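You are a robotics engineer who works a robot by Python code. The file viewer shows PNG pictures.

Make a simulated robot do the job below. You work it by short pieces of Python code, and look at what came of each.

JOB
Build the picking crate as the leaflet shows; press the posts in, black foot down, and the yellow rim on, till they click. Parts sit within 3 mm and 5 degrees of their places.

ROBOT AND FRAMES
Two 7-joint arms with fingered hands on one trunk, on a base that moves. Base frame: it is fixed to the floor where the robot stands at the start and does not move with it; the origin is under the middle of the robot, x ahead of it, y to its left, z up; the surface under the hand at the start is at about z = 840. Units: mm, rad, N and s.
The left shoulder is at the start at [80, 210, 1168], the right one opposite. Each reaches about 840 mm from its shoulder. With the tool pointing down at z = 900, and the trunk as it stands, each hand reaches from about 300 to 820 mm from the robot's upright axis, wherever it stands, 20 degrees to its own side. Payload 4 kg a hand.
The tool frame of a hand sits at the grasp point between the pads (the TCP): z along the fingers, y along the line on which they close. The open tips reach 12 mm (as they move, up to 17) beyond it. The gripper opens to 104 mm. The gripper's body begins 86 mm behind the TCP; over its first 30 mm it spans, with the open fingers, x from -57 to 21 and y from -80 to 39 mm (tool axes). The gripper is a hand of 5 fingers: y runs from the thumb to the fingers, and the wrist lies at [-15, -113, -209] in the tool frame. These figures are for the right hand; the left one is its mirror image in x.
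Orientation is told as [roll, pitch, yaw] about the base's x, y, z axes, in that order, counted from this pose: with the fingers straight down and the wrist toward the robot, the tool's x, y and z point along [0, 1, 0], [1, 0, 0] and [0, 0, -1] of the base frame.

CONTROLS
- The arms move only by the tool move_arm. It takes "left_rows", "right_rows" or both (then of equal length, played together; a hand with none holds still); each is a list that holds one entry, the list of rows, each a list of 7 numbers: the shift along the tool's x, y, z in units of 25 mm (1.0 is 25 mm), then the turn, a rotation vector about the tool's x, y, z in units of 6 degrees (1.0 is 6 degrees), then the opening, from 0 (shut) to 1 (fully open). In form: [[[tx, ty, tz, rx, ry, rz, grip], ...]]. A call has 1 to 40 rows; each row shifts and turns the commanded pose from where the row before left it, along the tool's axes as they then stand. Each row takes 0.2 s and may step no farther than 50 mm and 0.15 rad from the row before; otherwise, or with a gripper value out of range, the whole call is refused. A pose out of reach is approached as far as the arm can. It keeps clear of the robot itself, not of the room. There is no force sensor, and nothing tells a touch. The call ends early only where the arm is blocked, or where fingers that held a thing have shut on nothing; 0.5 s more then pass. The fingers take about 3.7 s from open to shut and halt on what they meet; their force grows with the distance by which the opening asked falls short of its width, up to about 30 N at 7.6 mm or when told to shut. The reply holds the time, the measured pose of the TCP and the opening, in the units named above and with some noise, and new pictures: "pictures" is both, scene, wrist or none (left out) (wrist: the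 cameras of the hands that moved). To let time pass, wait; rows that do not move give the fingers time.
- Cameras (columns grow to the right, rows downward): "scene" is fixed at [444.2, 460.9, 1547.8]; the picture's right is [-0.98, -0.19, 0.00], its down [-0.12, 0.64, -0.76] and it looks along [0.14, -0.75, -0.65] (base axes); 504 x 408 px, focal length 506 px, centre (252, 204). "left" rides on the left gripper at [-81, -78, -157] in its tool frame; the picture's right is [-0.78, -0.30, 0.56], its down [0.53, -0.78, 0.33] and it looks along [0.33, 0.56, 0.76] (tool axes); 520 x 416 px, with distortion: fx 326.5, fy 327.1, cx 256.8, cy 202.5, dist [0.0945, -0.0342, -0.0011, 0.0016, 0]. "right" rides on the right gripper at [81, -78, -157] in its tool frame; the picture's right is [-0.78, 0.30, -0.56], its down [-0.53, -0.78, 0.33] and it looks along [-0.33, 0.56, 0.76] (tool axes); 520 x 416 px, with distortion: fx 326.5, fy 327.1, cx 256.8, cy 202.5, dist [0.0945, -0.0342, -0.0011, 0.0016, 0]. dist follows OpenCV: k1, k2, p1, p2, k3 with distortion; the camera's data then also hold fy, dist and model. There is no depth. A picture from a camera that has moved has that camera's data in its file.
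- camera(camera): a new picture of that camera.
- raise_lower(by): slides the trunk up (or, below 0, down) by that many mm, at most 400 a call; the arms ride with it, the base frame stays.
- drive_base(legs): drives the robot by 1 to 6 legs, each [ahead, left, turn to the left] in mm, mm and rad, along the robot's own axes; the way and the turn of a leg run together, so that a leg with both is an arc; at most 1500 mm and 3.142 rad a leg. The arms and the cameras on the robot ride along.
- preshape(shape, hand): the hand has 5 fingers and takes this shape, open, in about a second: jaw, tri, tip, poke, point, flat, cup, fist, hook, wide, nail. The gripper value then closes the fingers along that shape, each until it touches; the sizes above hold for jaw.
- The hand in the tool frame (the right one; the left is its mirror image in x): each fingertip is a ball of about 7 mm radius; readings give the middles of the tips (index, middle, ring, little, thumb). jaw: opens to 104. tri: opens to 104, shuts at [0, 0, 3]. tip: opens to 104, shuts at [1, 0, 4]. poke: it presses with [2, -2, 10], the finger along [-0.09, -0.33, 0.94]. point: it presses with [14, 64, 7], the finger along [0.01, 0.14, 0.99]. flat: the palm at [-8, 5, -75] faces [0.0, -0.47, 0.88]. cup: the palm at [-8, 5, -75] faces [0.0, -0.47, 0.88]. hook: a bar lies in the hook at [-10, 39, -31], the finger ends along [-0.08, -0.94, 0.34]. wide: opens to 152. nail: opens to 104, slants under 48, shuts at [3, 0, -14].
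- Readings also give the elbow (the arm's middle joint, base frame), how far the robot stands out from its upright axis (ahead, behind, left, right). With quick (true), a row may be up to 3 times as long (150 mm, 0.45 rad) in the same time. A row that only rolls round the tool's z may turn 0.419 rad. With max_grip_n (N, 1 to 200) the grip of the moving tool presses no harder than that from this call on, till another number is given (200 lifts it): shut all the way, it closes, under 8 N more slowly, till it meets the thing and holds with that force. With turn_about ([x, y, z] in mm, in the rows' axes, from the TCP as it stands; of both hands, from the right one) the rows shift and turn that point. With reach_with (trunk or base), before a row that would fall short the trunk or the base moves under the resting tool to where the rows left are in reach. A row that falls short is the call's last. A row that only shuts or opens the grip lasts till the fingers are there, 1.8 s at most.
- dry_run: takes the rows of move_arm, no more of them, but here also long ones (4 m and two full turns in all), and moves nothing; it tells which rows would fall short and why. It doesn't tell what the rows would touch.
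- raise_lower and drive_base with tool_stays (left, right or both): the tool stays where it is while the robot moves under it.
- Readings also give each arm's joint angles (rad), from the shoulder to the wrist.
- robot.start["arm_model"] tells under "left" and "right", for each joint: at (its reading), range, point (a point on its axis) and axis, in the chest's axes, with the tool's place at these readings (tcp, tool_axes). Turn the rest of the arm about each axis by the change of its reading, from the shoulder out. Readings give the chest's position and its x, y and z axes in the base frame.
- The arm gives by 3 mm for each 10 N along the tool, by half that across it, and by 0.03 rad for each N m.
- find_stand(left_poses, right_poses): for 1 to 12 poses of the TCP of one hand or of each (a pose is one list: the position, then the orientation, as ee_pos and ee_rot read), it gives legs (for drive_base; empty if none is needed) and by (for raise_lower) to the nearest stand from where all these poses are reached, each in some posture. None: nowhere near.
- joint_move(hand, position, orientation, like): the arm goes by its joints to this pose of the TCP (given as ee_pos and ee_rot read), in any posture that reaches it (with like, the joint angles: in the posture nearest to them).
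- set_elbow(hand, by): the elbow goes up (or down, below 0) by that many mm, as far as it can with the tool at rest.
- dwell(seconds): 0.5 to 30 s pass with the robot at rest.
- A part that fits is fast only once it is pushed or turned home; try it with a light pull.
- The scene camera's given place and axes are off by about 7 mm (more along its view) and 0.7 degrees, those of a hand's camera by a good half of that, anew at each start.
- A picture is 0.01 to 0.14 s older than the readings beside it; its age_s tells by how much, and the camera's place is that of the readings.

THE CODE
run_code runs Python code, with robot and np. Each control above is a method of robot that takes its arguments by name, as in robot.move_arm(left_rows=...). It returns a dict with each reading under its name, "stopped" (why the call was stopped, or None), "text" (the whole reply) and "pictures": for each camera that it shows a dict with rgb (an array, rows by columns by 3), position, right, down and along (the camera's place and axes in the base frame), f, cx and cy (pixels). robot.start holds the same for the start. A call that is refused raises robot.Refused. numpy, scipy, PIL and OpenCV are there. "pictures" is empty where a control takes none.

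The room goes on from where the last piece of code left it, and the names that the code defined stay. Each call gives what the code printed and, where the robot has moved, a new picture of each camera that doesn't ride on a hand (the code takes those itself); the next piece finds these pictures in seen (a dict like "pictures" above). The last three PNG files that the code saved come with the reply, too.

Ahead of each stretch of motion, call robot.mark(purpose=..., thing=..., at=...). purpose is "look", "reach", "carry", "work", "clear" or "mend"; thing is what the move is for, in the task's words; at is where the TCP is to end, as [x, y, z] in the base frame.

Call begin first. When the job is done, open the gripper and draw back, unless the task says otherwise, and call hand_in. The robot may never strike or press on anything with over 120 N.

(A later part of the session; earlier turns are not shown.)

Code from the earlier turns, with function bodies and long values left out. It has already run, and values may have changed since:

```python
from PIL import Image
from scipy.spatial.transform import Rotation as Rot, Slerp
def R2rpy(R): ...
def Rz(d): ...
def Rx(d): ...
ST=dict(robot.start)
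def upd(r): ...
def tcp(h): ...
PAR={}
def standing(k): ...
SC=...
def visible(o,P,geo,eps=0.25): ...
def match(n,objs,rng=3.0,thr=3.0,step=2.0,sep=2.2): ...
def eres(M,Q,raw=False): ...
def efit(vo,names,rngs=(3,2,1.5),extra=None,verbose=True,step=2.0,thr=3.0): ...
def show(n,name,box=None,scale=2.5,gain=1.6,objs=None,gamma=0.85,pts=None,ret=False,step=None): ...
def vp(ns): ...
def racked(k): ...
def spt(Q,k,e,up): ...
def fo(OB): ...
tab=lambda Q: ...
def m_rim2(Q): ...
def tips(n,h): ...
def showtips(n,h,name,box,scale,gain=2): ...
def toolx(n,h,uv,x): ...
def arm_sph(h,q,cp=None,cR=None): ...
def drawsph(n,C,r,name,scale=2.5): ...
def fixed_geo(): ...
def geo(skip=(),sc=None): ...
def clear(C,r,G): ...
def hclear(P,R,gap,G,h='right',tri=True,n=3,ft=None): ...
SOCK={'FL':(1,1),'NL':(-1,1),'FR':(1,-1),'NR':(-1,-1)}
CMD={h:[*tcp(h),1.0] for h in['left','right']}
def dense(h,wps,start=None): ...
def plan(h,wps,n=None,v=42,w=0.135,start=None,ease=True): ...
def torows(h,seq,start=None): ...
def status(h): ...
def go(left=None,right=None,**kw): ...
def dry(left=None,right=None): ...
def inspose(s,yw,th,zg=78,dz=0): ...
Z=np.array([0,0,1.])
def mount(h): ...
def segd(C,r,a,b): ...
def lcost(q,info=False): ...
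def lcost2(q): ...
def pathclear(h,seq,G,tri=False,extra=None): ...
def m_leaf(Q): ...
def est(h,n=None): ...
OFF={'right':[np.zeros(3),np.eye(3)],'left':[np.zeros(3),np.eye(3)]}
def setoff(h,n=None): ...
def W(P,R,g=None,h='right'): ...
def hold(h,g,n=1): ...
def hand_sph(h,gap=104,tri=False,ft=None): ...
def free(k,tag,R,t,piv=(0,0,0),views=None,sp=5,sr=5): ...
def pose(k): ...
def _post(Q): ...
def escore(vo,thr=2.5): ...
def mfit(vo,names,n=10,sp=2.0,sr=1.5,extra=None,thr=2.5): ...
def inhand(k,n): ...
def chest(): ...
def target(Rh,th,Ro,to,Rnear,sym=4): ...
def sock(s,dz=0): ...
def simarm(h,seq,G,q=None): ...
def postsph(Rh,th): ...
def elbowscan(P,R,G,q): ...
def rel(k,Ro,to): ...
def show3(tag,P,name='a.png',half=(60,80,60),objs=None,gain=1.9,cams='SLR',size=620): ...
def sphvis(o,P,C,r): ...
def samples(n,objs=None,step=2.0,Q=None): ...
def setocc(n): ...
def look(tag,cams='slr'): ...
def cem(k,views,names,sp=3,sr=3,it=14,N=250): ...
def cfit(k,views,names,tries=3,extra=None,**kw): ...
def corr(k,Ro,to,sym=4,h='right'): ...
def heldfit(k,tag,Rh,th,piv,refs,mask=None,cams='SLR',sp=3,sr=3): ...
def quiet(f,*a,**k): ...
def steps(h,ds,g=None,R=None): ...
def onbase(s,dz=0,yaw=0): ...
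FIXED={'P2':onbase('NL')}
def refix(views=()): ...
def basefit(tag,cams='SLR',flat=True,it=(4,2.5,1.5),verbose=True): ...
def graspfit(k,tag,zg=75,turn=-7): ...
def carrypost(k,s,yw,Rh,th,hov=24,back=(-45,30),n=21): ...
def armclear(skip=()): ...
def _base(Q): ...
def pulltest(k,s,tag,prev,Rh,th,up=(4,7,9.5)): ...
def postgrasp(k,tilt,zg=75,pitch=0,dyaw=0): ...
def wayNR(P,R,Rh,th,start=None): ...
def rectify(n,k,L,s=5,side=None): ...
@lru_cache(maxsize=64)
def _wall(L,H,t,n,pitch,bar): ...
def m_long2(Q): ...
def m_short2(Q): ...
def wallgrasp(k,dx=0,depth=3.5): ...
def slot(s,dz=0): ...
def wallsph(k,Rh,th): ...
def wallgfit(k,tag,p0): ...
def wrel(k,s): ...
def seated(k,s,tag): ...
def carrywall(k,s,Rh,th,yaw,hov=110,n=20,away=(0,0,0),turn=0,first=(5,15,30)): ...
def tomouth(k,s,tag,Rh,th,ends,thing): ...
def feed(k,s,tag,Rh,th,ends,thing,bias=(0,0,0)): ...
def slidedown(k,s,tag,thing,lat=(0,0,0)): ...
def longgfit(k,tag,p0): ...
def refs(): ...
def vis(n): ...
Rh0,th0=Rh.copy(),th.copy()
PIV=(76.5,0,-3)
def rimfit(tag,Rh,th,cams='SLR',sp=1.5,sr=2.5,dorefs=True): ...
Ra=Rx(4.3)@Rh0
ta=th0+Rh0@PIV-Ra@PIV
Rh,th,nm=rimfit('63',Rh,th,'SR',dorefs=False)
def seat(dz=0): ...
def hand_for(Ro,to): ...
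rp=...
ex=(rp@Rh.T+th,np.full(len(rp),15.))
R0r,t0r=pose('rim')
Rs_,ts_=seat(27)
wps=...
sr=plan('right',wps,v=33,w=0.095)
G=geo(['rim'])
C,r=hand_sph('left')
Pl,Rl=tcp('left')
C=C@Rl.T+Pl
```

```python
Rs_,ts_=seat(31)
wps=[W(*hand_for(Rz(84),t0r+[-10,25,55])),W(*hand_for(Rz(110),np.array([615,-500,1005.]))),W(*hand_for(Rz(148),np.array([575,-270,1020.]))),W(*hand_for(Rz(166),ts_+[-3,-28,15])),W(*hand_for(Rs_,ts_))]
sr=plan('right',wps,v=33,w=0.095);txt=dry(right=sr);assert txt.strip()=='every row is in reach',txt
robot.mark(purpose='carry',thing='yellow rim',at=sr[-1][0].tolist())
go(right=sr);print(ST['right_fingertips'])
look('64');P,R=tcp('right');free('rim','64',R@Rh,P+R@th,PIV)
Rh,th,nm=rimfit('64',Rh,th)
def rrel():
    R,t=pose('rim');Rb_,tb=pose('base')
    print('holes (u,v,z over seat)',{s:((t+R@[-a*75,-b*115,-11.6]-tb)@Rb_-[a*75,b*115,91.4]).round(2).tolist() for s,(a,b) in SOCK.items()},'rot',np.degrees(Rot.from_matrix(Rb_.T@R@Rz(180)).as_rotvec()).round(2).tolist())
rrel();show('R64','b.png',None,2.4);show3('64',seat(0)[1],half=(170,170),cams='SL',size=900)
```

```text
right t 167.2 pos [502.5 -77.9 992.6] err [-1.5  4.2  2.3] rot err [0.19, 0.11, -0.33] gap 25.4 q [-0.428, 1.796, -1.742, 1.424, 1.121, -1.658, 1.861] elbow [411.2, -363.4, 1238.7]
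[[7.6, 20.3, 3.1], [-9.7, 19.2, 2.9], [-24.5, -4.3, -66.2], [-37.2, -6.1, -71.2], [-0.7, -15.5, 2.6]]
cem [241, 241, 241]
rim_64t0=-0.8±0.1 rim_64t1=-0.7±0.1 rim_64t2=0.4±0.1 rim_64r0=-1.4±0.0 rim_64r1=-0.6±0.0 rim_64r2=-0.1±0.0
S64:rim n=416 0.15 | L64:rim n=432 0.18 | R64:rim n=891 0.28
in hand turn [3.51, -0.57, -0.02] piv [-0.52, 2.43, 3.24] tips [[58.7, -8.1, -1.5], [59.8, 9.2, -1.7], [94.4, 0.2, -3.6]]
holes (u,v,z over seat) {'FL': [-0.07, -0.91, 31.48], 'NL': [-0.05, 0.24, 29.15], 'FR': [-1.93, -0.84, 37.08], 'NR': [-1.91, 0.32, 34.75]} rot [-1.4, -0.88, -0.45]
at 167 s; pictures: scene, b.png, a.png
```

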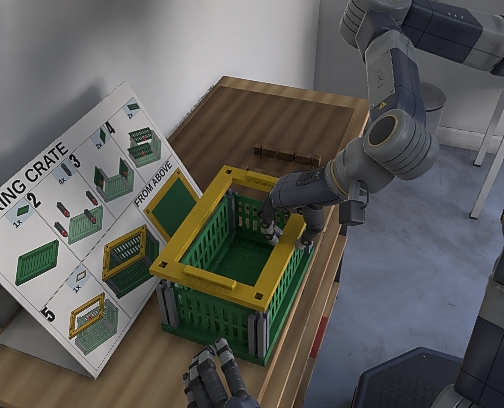

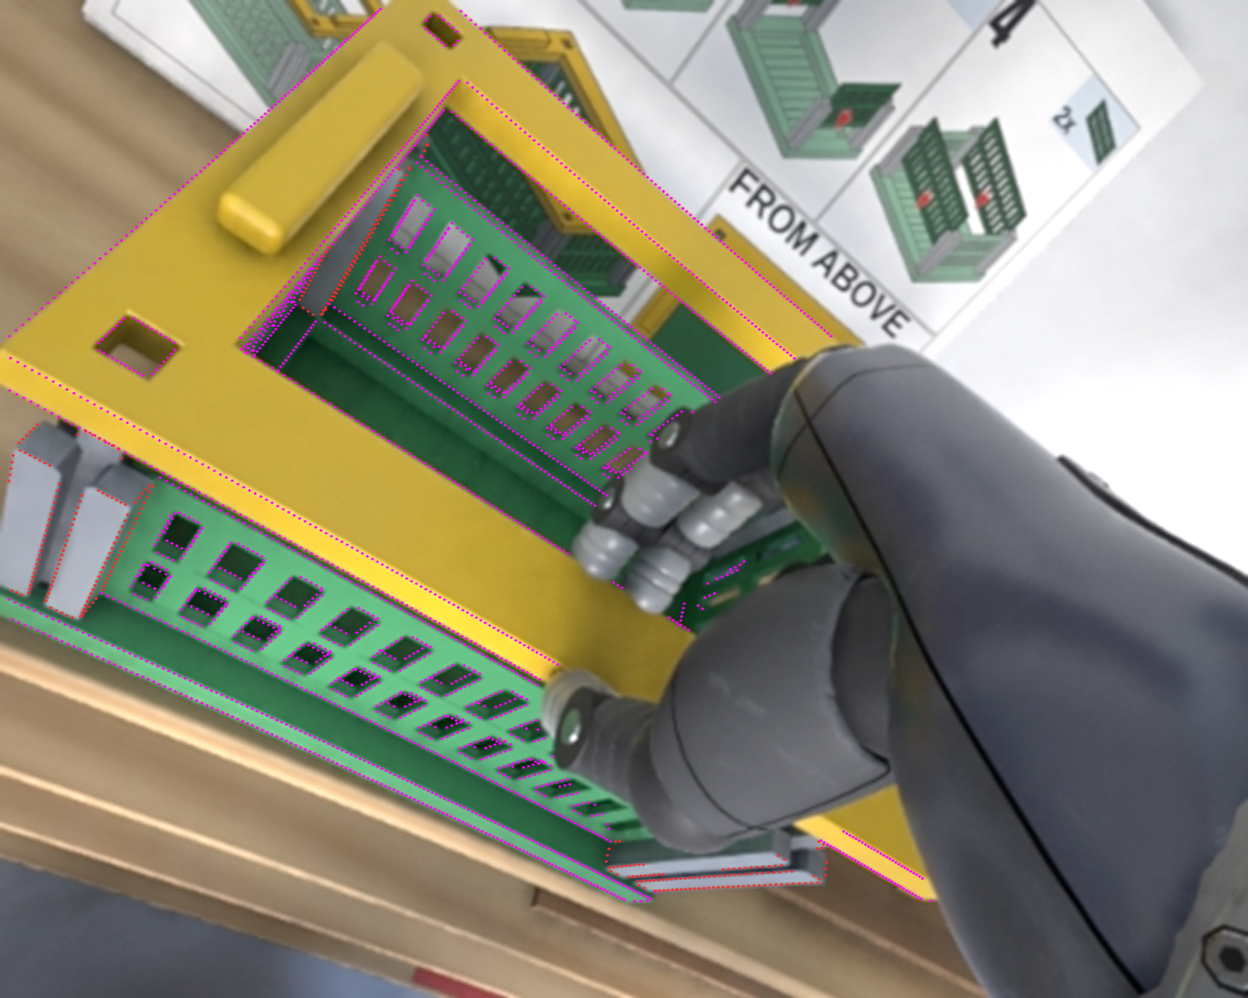

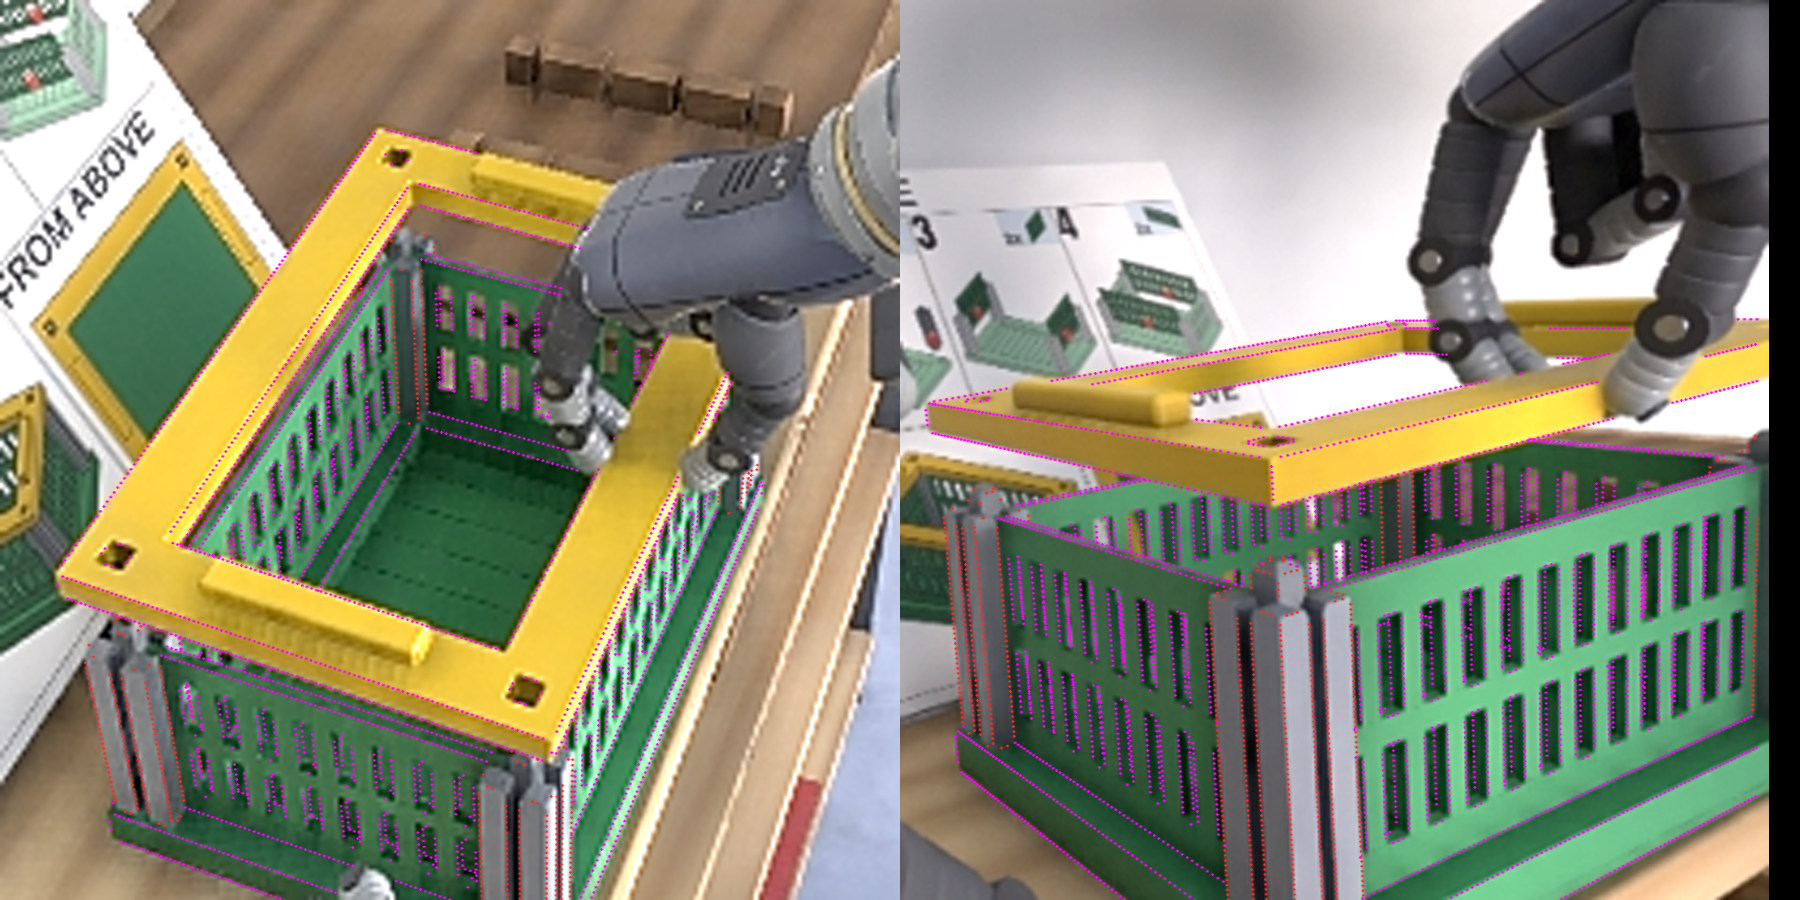

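```python
quiet(basefit,'64');print(pose('base')[1]);efit({c+'64':['rim'] for c in'SLR'},nm,(1.5,1.2));rrel()
P,R=corr('rim',*seat(13.5),2);sr=plan('right',[(P+7*Z,R,None)],2,ease=False)+[(P+2.5*Z,R,0),(P,R,0)]
robot.mark(purpose='carry',thing='yellow rim',at=P.tolist())
go(right=sr);print(ST['right_fingertips'])
look('65');P,R=tcp('right');free('rim','65',R@Rh,P+R@th,PIV)
Rh,th,nm=rimfit('65',Rh,th,sp=1,sr=1);rrel()
show3('65',sock('NL',100)[1],half=(40,40,40));show3('65',sock('FL',100)[1],'b.png',half=(40,40,40))
```

```text
[580.8 -95.4 857.3]
rim_64t0=-0.8±0.1 rim_64t1=-0.7±0.1 rim_64t2=0.4±0.1 rim_64r0=-1.4±0.0 rim_64r1=-0.6±0.0 rim_64r2=-0.0±0.0
S64:rim n=413 0.15 | L64:rim n=430 0.17 | R64:rim n=889 0.27
holes (u,v,z over seat) {'FL': [0.17, -1.01, 31.34], 'NL': [0.19, 0.15, 29.12], 'FR': [-1.68, -0.93, 36.96], 'NR': [-1.66, 0.22, 34.75]} rot [-1.41, -0.84, -0.45]
right t 168.4 pos [503.  -81.4 974.6] err [-1.8  1.4  2.7] rot err [0.11, 0.15, -0.04] gap 25.4 q [-0.401, 1.756, -1.751, 1.45, 1.087, -1.618, 1.885] elbow [415.4, -372.0, 1226.1]
[[7.6, 20.3, 3.1], [-9.7, 19.2, 2.9], [-24.5, -4.3, -66.2], [-37.2, -6.1, -71.2], [-0.7, -15.5, 2.6]]
cem [233, 233, 233]
rim_65t0=-0.0±0.1 rim_65t1=-0.1±0.1 rim_65t2=-0.1±0.1 rim_65r0=0.1±0.0 rim_65r1=-0.0±0.0 rim_65r2=0.0±0.0
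S65:rim n=377 0.16 | L65:rim n=435 0.18 | R65:rim n=884 0.28
in hand turn [3.54, -0.49, -0.0] piv [-0.52, 2.39, 3.19] tips [[58.7, -8.1, -1.6], [59.7, 9.2, -1.7], [94.4, 0.2, -3.6]]
holes (u,v,z over seat) {'FL': [0.03, -0.84, 13.93], 'NL': [0.03, -1.01, 13.79], 'FR': [0.28, -0.84, 14.12], 'NR': [0.28, -1.01, 13.98]} rot [-0.05, -0.05, 0.06]
at 168 s; pictures: scene, a.png, b.png
```

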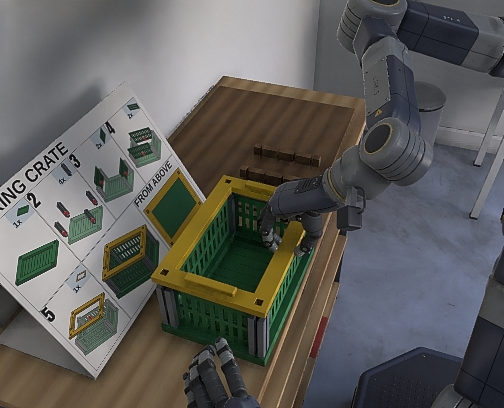

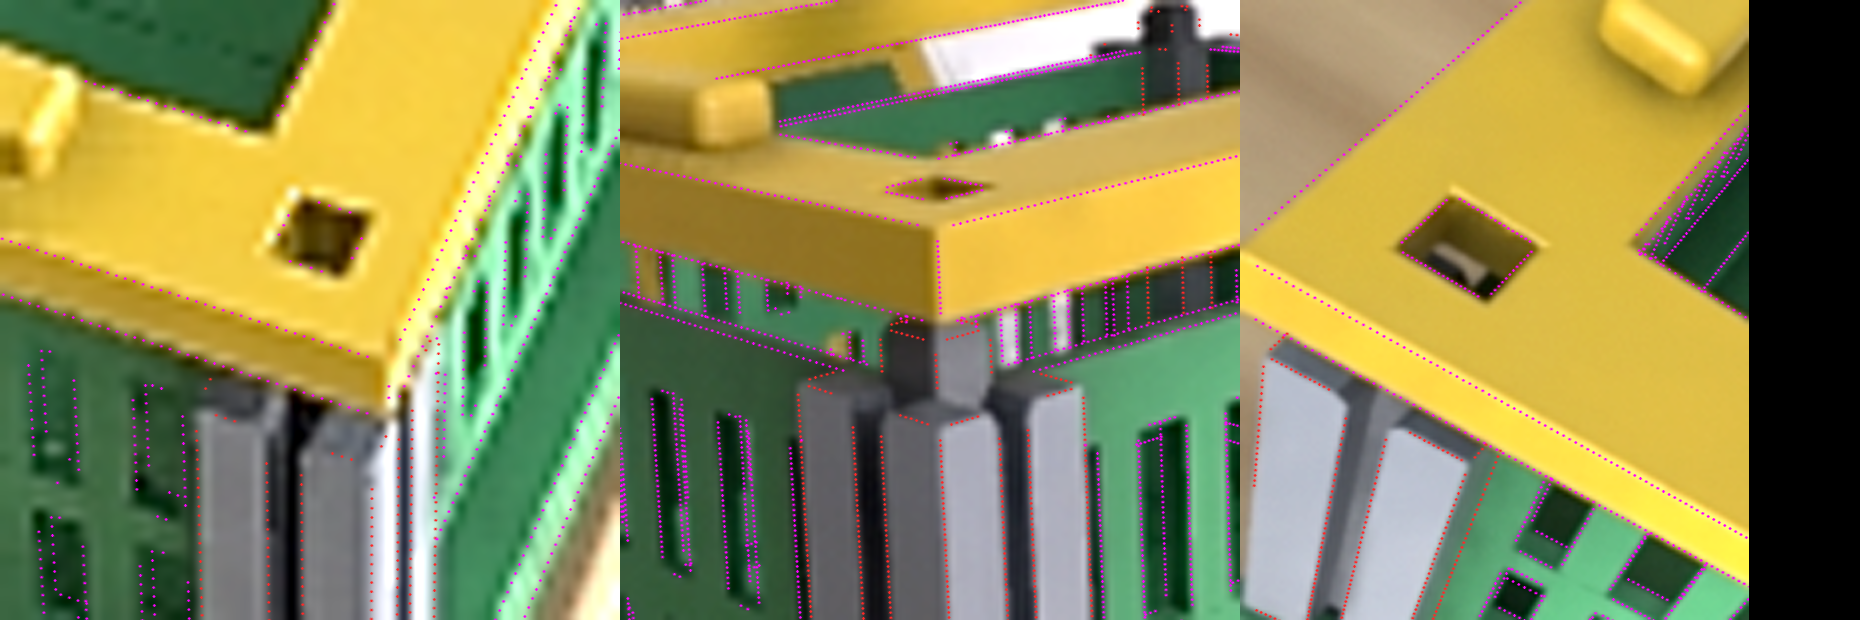

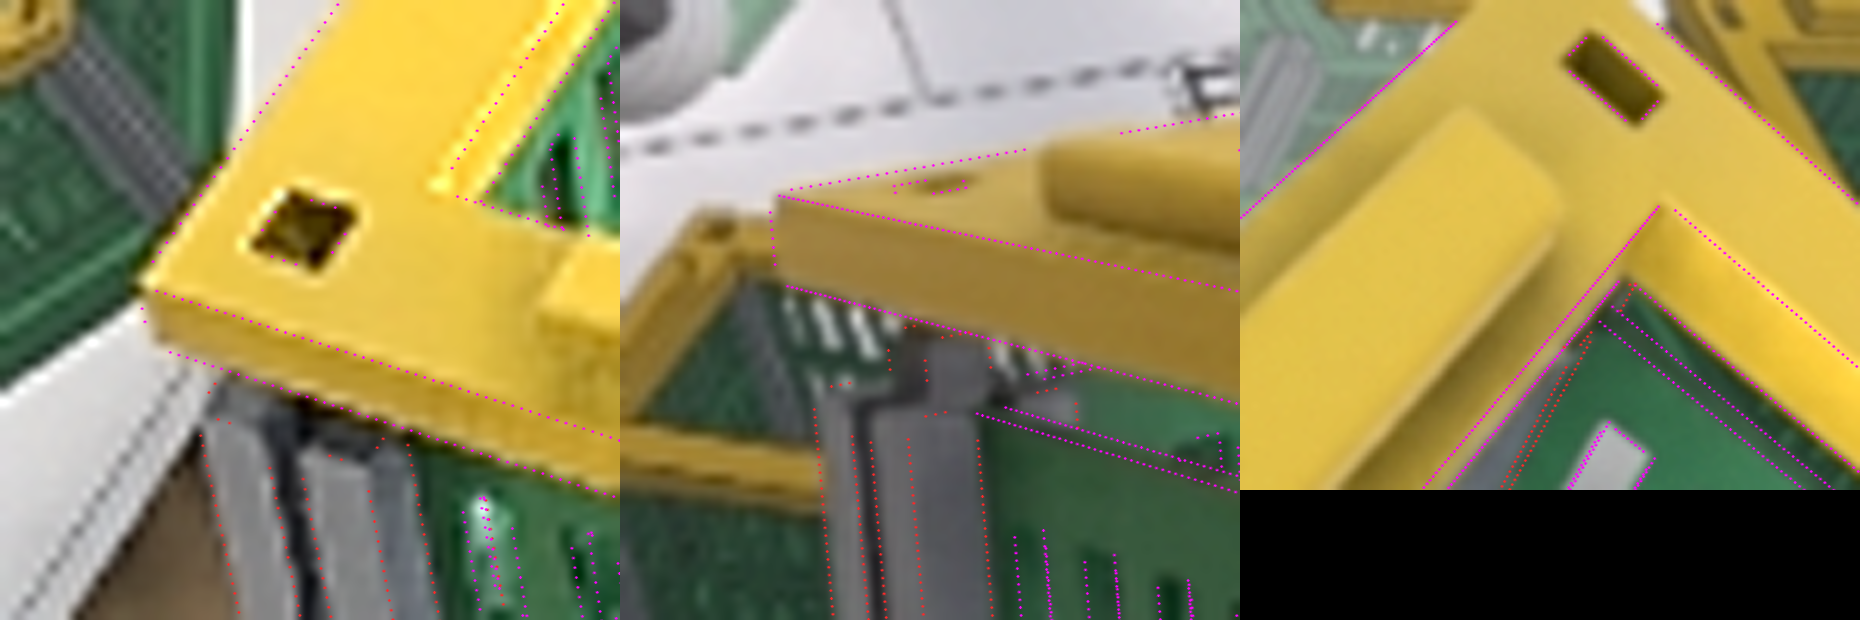

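```python
P,R=corr('rim',*seat(0),2);P=P+pose('base')[0]@[0,0.2,0]
sr=[(P+z*Z,R,0) for z in(12.2,9.5,6.5,3,-0.3)]
robot.mark(purpose='carry',thing='yellow rim',at=sr[-1][0].tolist())
go(right=sr);print(ST['right_fingertips'])
look('66');P,R=tcp('right');free('rim','66',R@Rh,P+R@th,PIV);quiet(basefit,'66');print(pose('base')[1])
Rh,th,nm=rimfit('66',Rh,th,sp=1,sr=1.5);rrel()
show3('66',sock('NL',95)[1],half=(40,40,40),objs=[]);show3('66',sock('FL',95)[1],'b.png',half=(40,40,40),objs=[]);show3('66',seat(-30)[1],'c.png',half=(170,170),cams='SL',size=900)
```

```text
right t 169.6 pos [503.6 -80.2 961.4] err [-1.2  1.4  3.7] rot err [0.03, -0.0, 0.02] gap 26.3 q [-0.408, 1.726, -1.766, 1.442, 1.061, -1.604, 1.897] elbow [416.5, -366.7, 1217.6]
[[7.6, 20.3, 3.1], [-9.7, 19.2, 2.9], [-24.5, -4.3, -66.2], [-37.2, -6.1, -71.2], [1.3, -15.9, 1.6]]
[580.9 -95.4 857.3]
cem [240, 240, 240]
rim_66t0=0.0±0.1 rim_66t1=-0.0±0.1 rim_66t2=0.2±0.1 rim_66r0=0.1±0.0 rim_66r1=-0.0±0.0 rim_66r2=-0.3±0.0
S66:rim n=394 0.15 | L66:rim n=466 0.12 | R66:rim n=878 0.30
in hand turn [3.6, -0.44, 0.32] piv [-0.47, 2.39, 2.8] tips [[58.7, -8.2, -2.0], [59.7, 9.1, -2.1], [94.8, -1.6, -3.0]]
holes (u,v,z over seat) {'FL': [0.56, 0.12, 1.4], 'NL': [0.56, 0.66, 1.2], 'FR': [-0.28, 0.12, 1.47], 'NR': [-0.27, 0.67, 1.27]} rot [-0.02, -0.07, -0.21]
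at 170 s; pictures: scene, a.png, b.png, c.png
```

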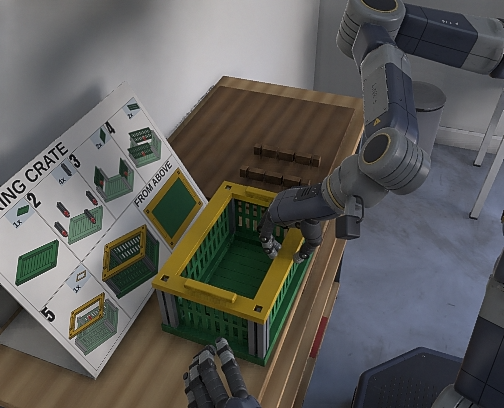

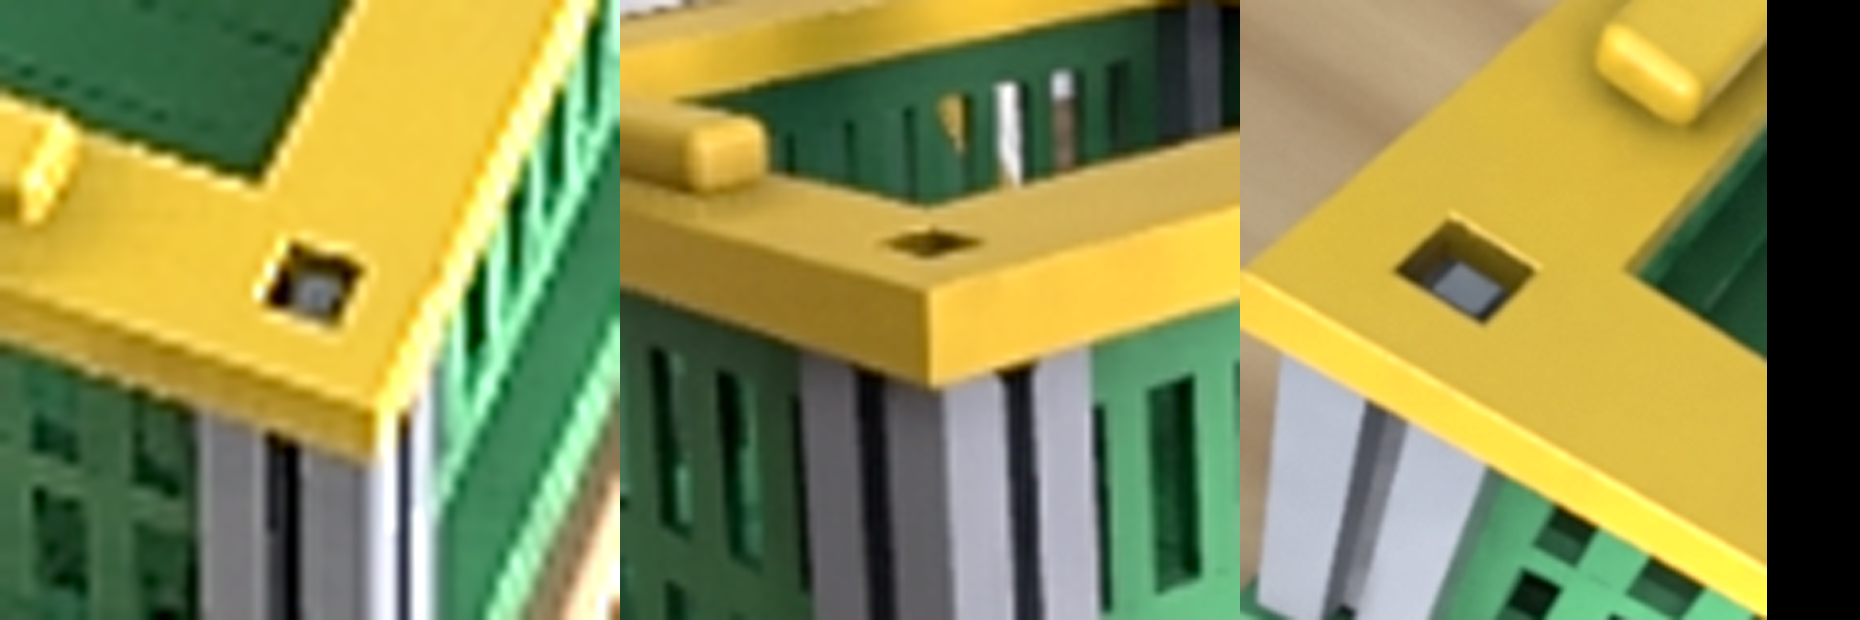

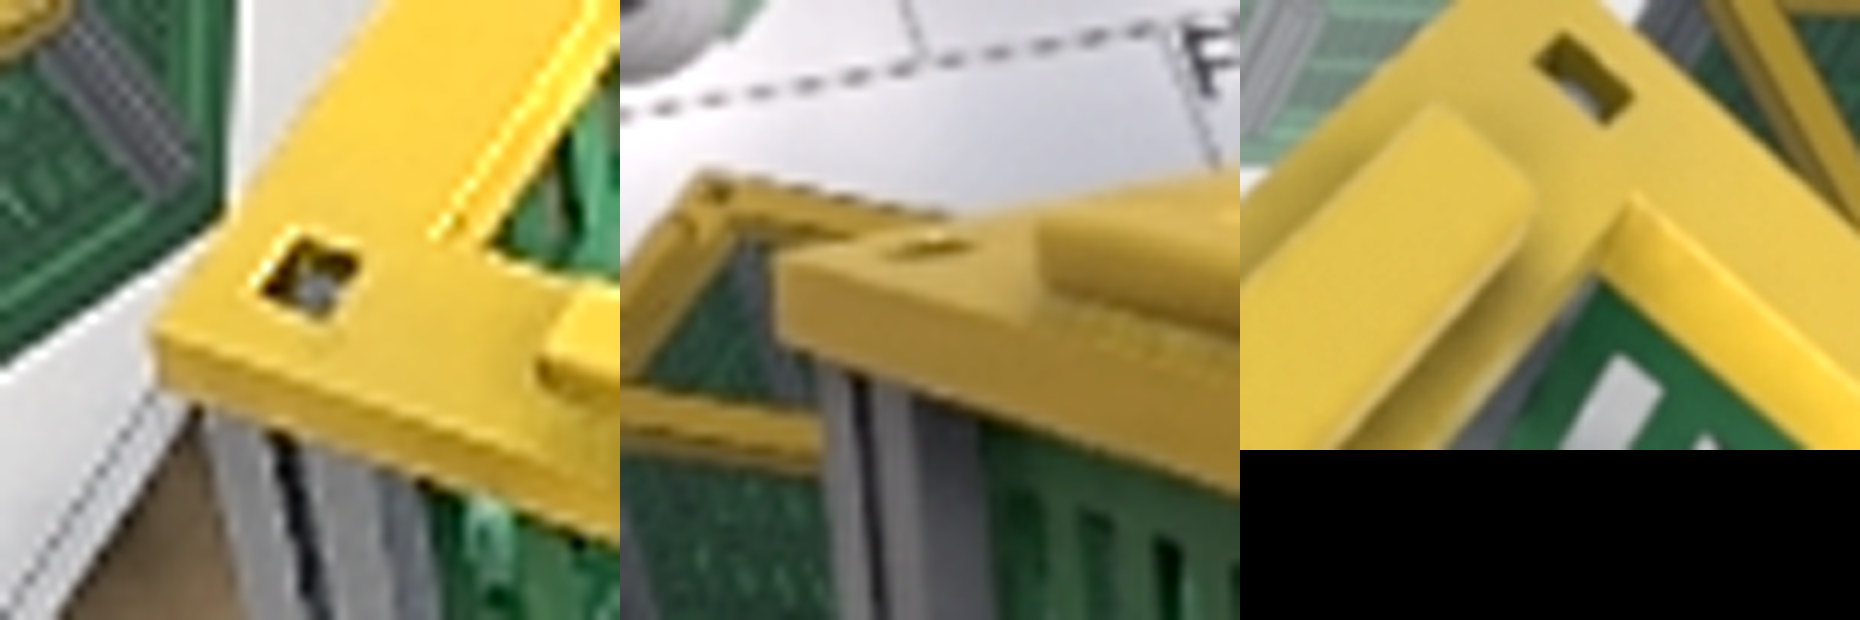

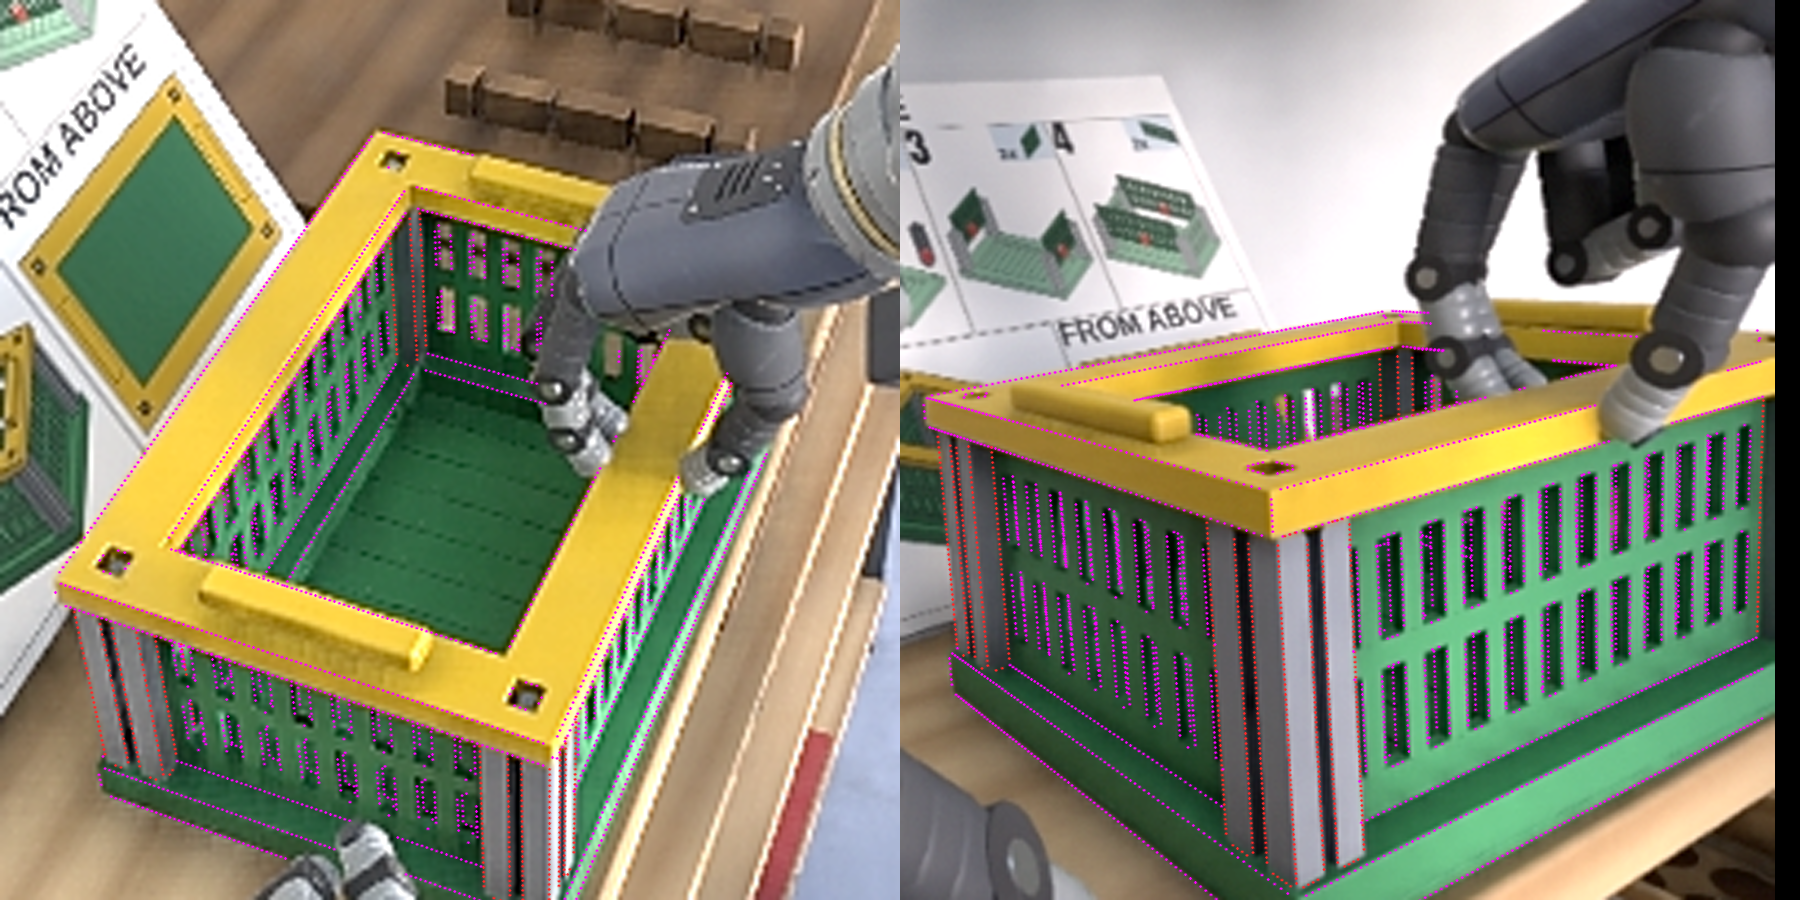

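```python
Pn=CMD['right'][0].copy()
robot.mark(purpose='work',thing='yellow rim',at=(Pn-8*Z).tolist())
go(right=steps('right',[-z*Z for z in(3,5.5,8)]));print(ST['right_fingertips'])
def rimnow(tag,prev,flat=True):
    global Rh,th
    look(tag)
    for a,b in zip(vp(['L'+tag]),vp(['L'+prev])): PAR[a]=PAR[b]
    nm=free('rim',tag,*pose('rim'),(0,0,0));nb=quiet(basefit,tag,flat=flat)
    efit({c+tag:['rim'] for c in'SLR'},nm,(4,3,2),verbose=False)
    efit({c+tag:['rim','base',*FIXED] for c in'SLR'},nm+nb+vp(['L'+tag,'R'+tag]),(1.5,1.2),verbose=False)
    Rb_,tb=pose('base');print('base',tb,np.degrees(Rot.from_matrix(Rb_).as_euler('xyz')).round(2).tolist());rrel()
    P,R=vis('R'+tag);Ro,t=pose('rim');Rh,th=R.T@Ro,(t-P)@R;print('tips',((np.array(ST['right_fingertips'])[[0,1,4]]-th)@Rh).round(1).tolist())
rimnow('67','66')
def pair(a,b,name='a.png',box=(250,175,520,300),sc=6,c='L'): Image.fromarray(np.vstack([show(c+t,None,box,sc,1.8,[],ret=True) for t in(a,b)])).save(name)
pair('66','67')
```

```text
right t 170.4 pos [503.9 -78.9 959. ] err [-0.9  2.7  9.3] rot err [0.09, -0.31, -0.03] gap 27.0 q [-0.412, 1.717, -1.77, 1.438, 1.049, -1.602, 1.902] elbow [417.1, -365.1, 1216.7]
[[8.2, 20.1, 2.8], [-9.7, 19.2, 2.9], [-24.5, -4.3, -66.2], [-37.2, -6.1, -71.2], [0.3, -15.3, 1.1]]
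base [580.8 -95.4 857.3] [0.0, 0.0, -10.99]
holes (u,v,z over seat) {'FL': [0.84, -0.08, 1.83], 'NL': [0.85, 0.67, 0.27], 'FR': [-0.31, -0.07, 1.91], 'NR': [-0.3, 0.67, 0.35]} rot [-0.02, -0.6, -0.29]
tips [[58.7, -9.0, -2.8], [59.5, 8.9, -3.2], [94.1, -0.9, -3.5]]
at 170 s; pictures: scene, a.png
```

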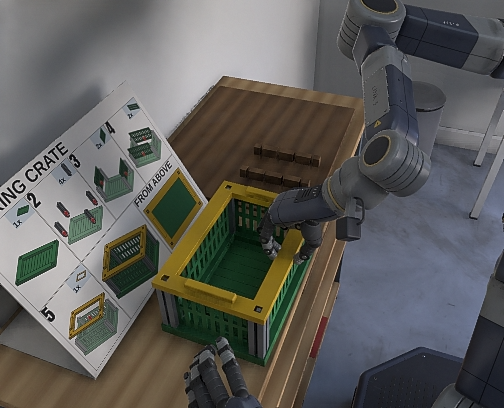

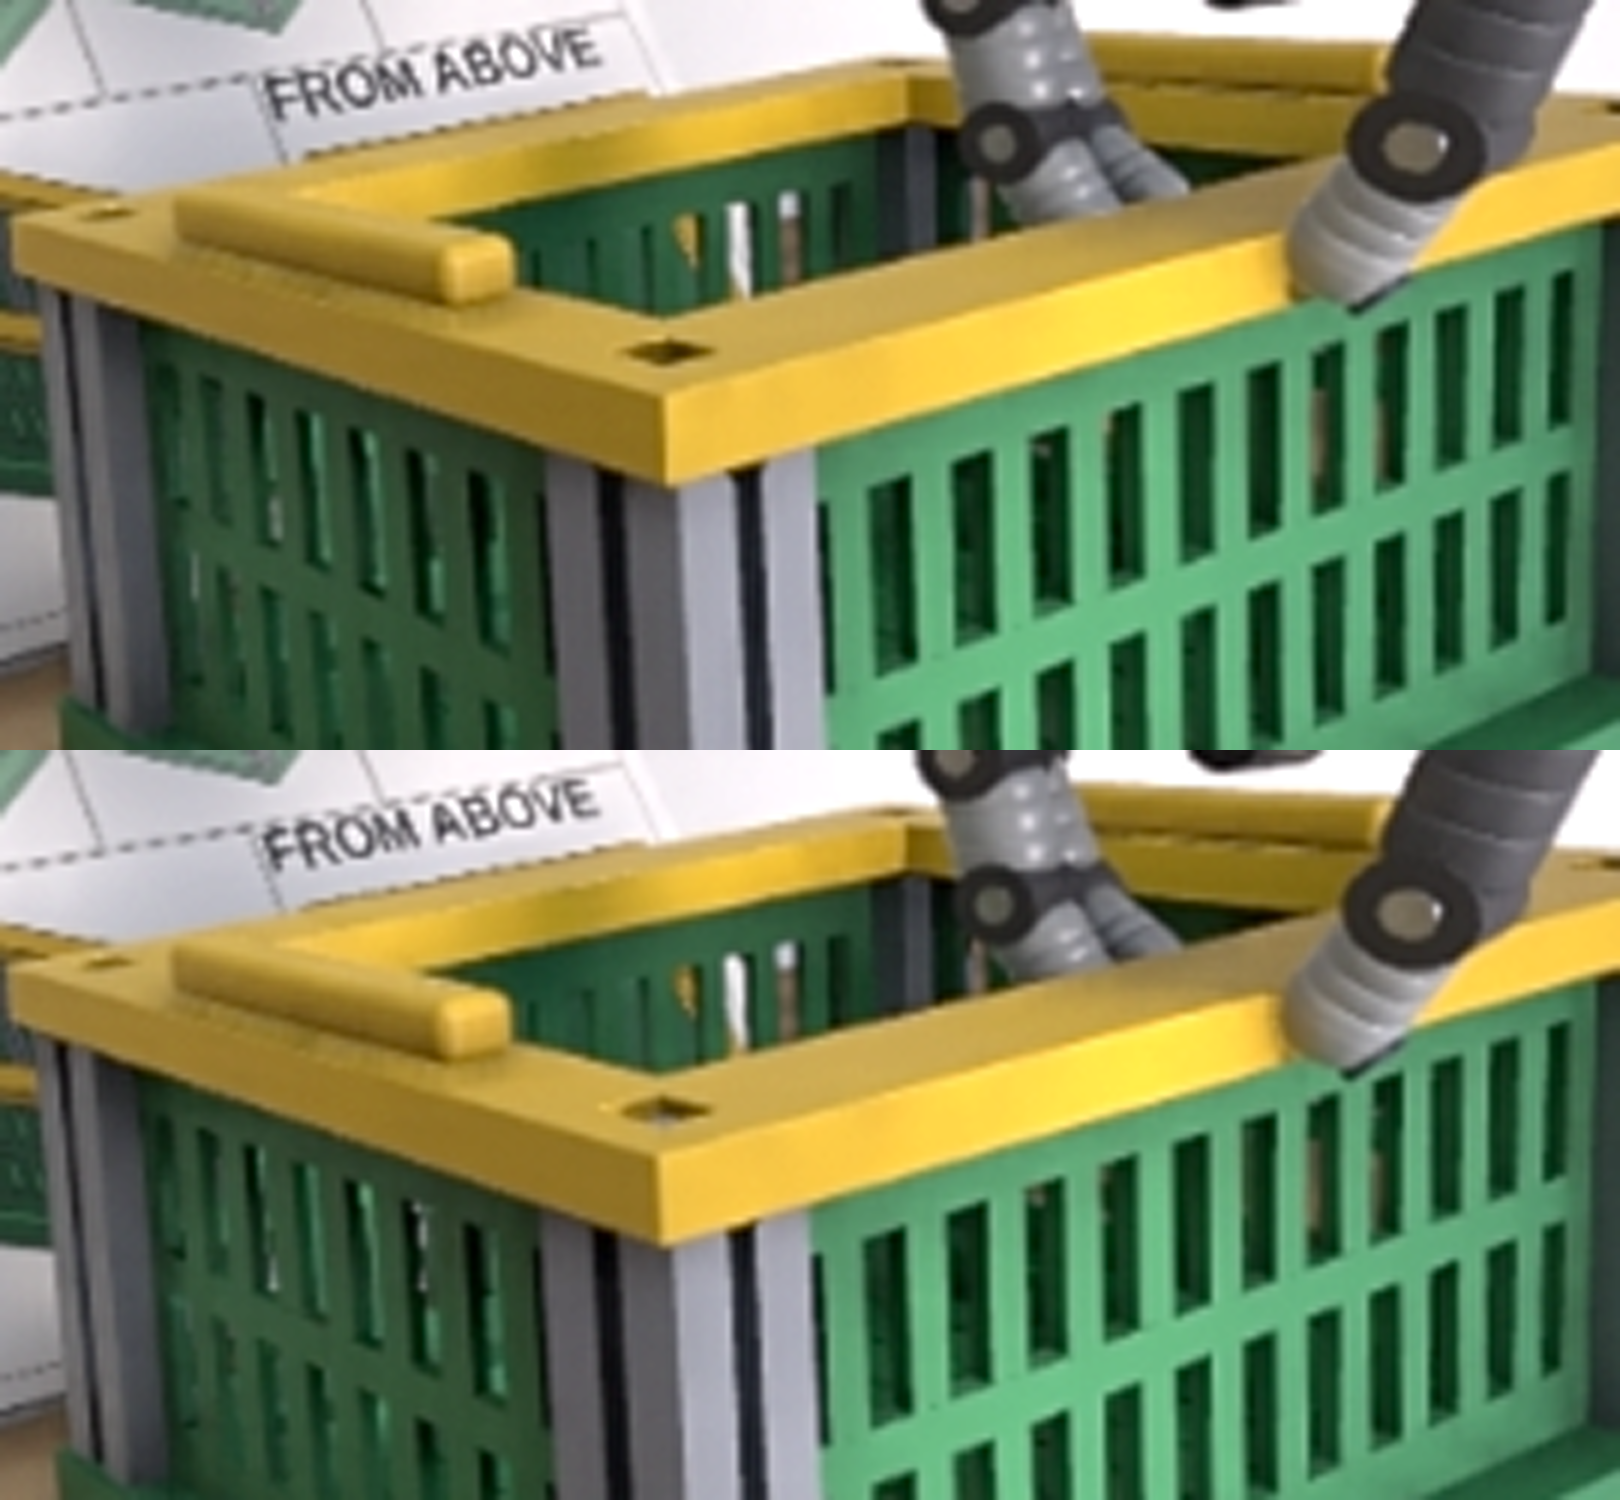

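```python
robot.mark(purpose='work',thing='yellow rim',at=(Pn+6*Z).tolist())
go(right=[(Pn+z*Z,CMD['right'][1],0) for z in(-2,2.5,6)]);print(ST['right_fingertips'])
Bflat=SC['base']
rimnow('68','67',flat=False);print('corner lift',{s:round(sock(s)[1][2]-PAR['bz'],2) for s in SOCK})
Image.fromarray(np.hstack([show('L'+t,None,(300,175,520,400),4,1.8,[],ret=True) for t in('67','68')])).save('a.png')
```

```text
right t 171.4 pos [503.2 -79.8 966.2] err [-1.6  1.8  2.5] rot err [0.08, -0.02, -0.04] gap 26.5 q [-0.41, 1.749, -1.772, 1.445, 1.086, -1.604, 1.897] elbow [414.3, -366.6, 1222.1]
[[8.2, 21.1, 4.4], [-9.7, 19.2, 2.9], [-24.5, -4.3, -66.2], [-37.2, -6.1, -71.2], [1.9, -16.5, 0.2]]
base [580.8 -95.  857.6] [0.08, -0.13, -10.99]
holes (u,v,z over seat) {'FL': [0.02, 0.15, 4.87], 'NL': [0.02, 0.64, 5.8], 'FR': [-0.74, 0.15, 4.54], 'NR': [-0.74, 0.64, 5.47]} rot [0.08, 0.35, -0.19]
tips [[57.7, -8.7, -2.9], [59.6, 9.2, -1.7], [95.5, -2.2, -1.5]]
corner lift {'FL': np.float64(0.65), 'NL': np.float64(0.3), 'FR': np.float64(0.32), 'NR': np.float64(-0.02)}
at 171 s; pictures: scene, a.png
```

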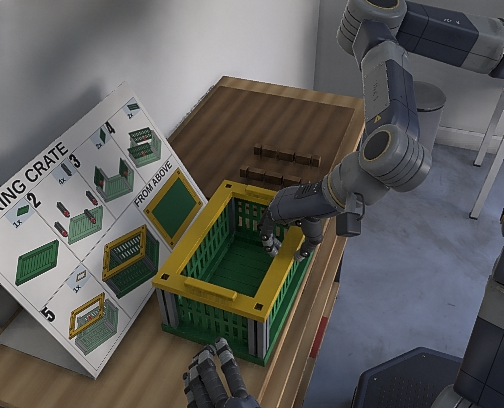

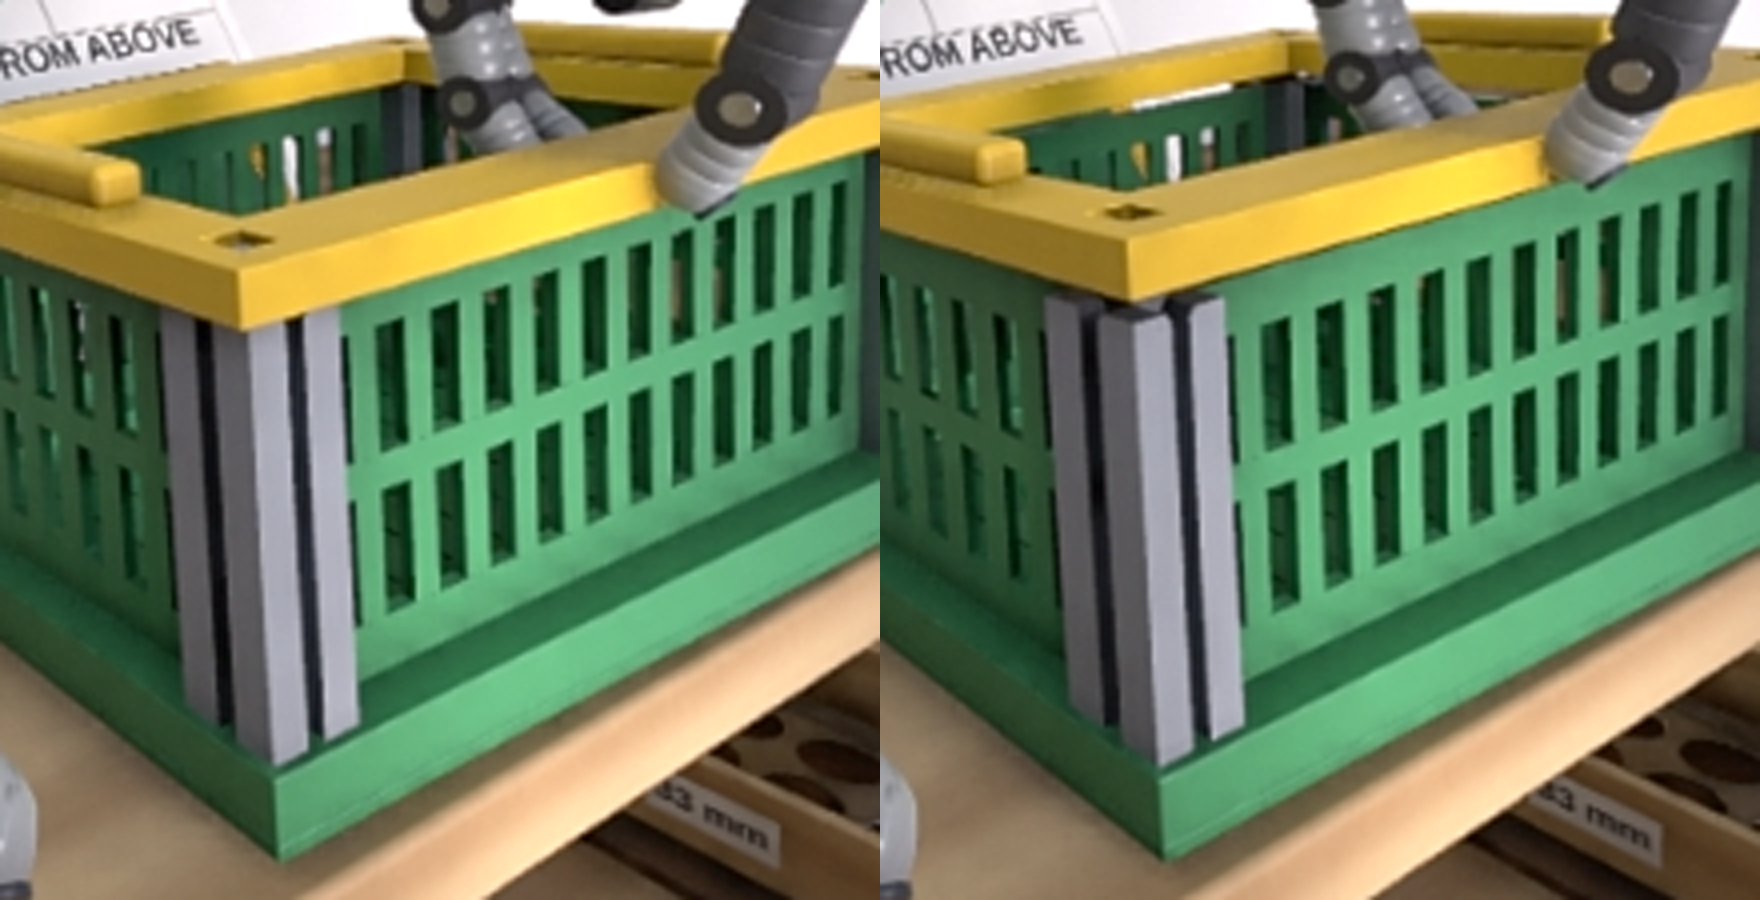

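```python
SC['base']=Bflat;refix()
Rn=CMD['right'][1].copy();vb=pose('base')[0][:,1]
def lean(a): return Rot.from_rotvec(vb*np.radians(a)).as_matrix()@Rn
sr=[(Pn+z*Z,lean(a),0) for z,a in((10,0),(13.5,0),(10.5,0),(7,0),(3.5,0.2),(0.5,0.8),(-3,2.2),(-7,3.5),(-11,4.0))]
print(dry(right=sr))
robot.mark(purpose='work',thing='yellow rim',at=sr[-1][0].tolist())
go(right=sr[:6]);print(ST['right_fingertips']);free('rim','69',*seat(1),views=['none'])
rimnow('69','67')
```

```text
every row is in reach
right t 172.8 pos [504.6 -78.3 961.6] err [-0.2  3.3  3.4] rot err [0.21, 0.02, 0.03] gap 26.5 q [-0.403, 1.733, -1.763, 1.438, 1.08, -1.593, 1.89] elbow [416.2, -368.9, 1218.9]
[[8.2, 21.1, 4.4], [-9.7, 19.2, 2.9], [-24.5, -4.3, -66.2], [-37.2, -6.1, -71.2], [1.9, -16.5, 0.2]]
base [580.8 -95.1 857.3] [0.0, 0.0, -11.06]
holes (u,v,z over seat) {'FL': [0.85, -0.38, 1.09], 'NL': [0.86, 0.6, 1.26], 'FR': [-0.65, -0.38, 1.15], 'NR': [-0.65, 0.6, 1.32]} rot [-0.01, 0.07, -0.37]
tips [[57.6, -9.0, -3.4], [59.4, 9.0, -2.3], [95.3, -2.3, -1.3]]
at 173 s; pictures: scene
```

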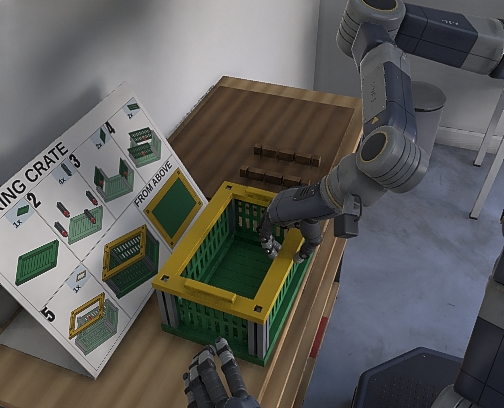

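```python
Rn=Rz(0.35)@Rn;Pn=Pn-1.2*vb
sr=[(Pn+z*Z,lean(a),0) for z,a in((-3,2.2),(-7,3.5),(-11,4.0))]
robot.mark(purpose='work',thing='yellow rim',at=sr[-1][0].tolist())
go(right=sr);print(ST['right_fingertips'])
rimnow('70','69');pair('69','70')
```

```text
right t 173.7 pos [503.8 -81.3 959. ] err [-0.8  1.4 12.3] rot err [0.17, -0.6, -0.05] gap 28.1 q [-0.386, 1.717, -1.742, 1.417, 1.1, -1.576, 1.85] elbow [418.0, -375.4, 1213.7]
[[7.4, 19.3, 3.8], [-9.3, 18.9, 2.5], [-24.5, -4.3, -66.2], [-37.2, -6.1, -71.2], [1.9, -16.5, 0.2]]
base [580.8 -95.1 857.3] [0.0, 0.0, -11.06]
holes (u,v,z over seat) {'FL': [0.76, -0.77, -0.01], 'NL': [0.76, 0.25, 0.11], 'FR': [-0.81, -0.76, 0.12], 'NR': [-0.81, 0.26, 0.25]} rot [-0.03, 0.05, -0.39]
tips [[58.7, -8.2, -5.4], [58.9, 8.5, -4.5], [94.5, -2.1, -2.4]]
at 174 s; pictures: scene, a.png
```

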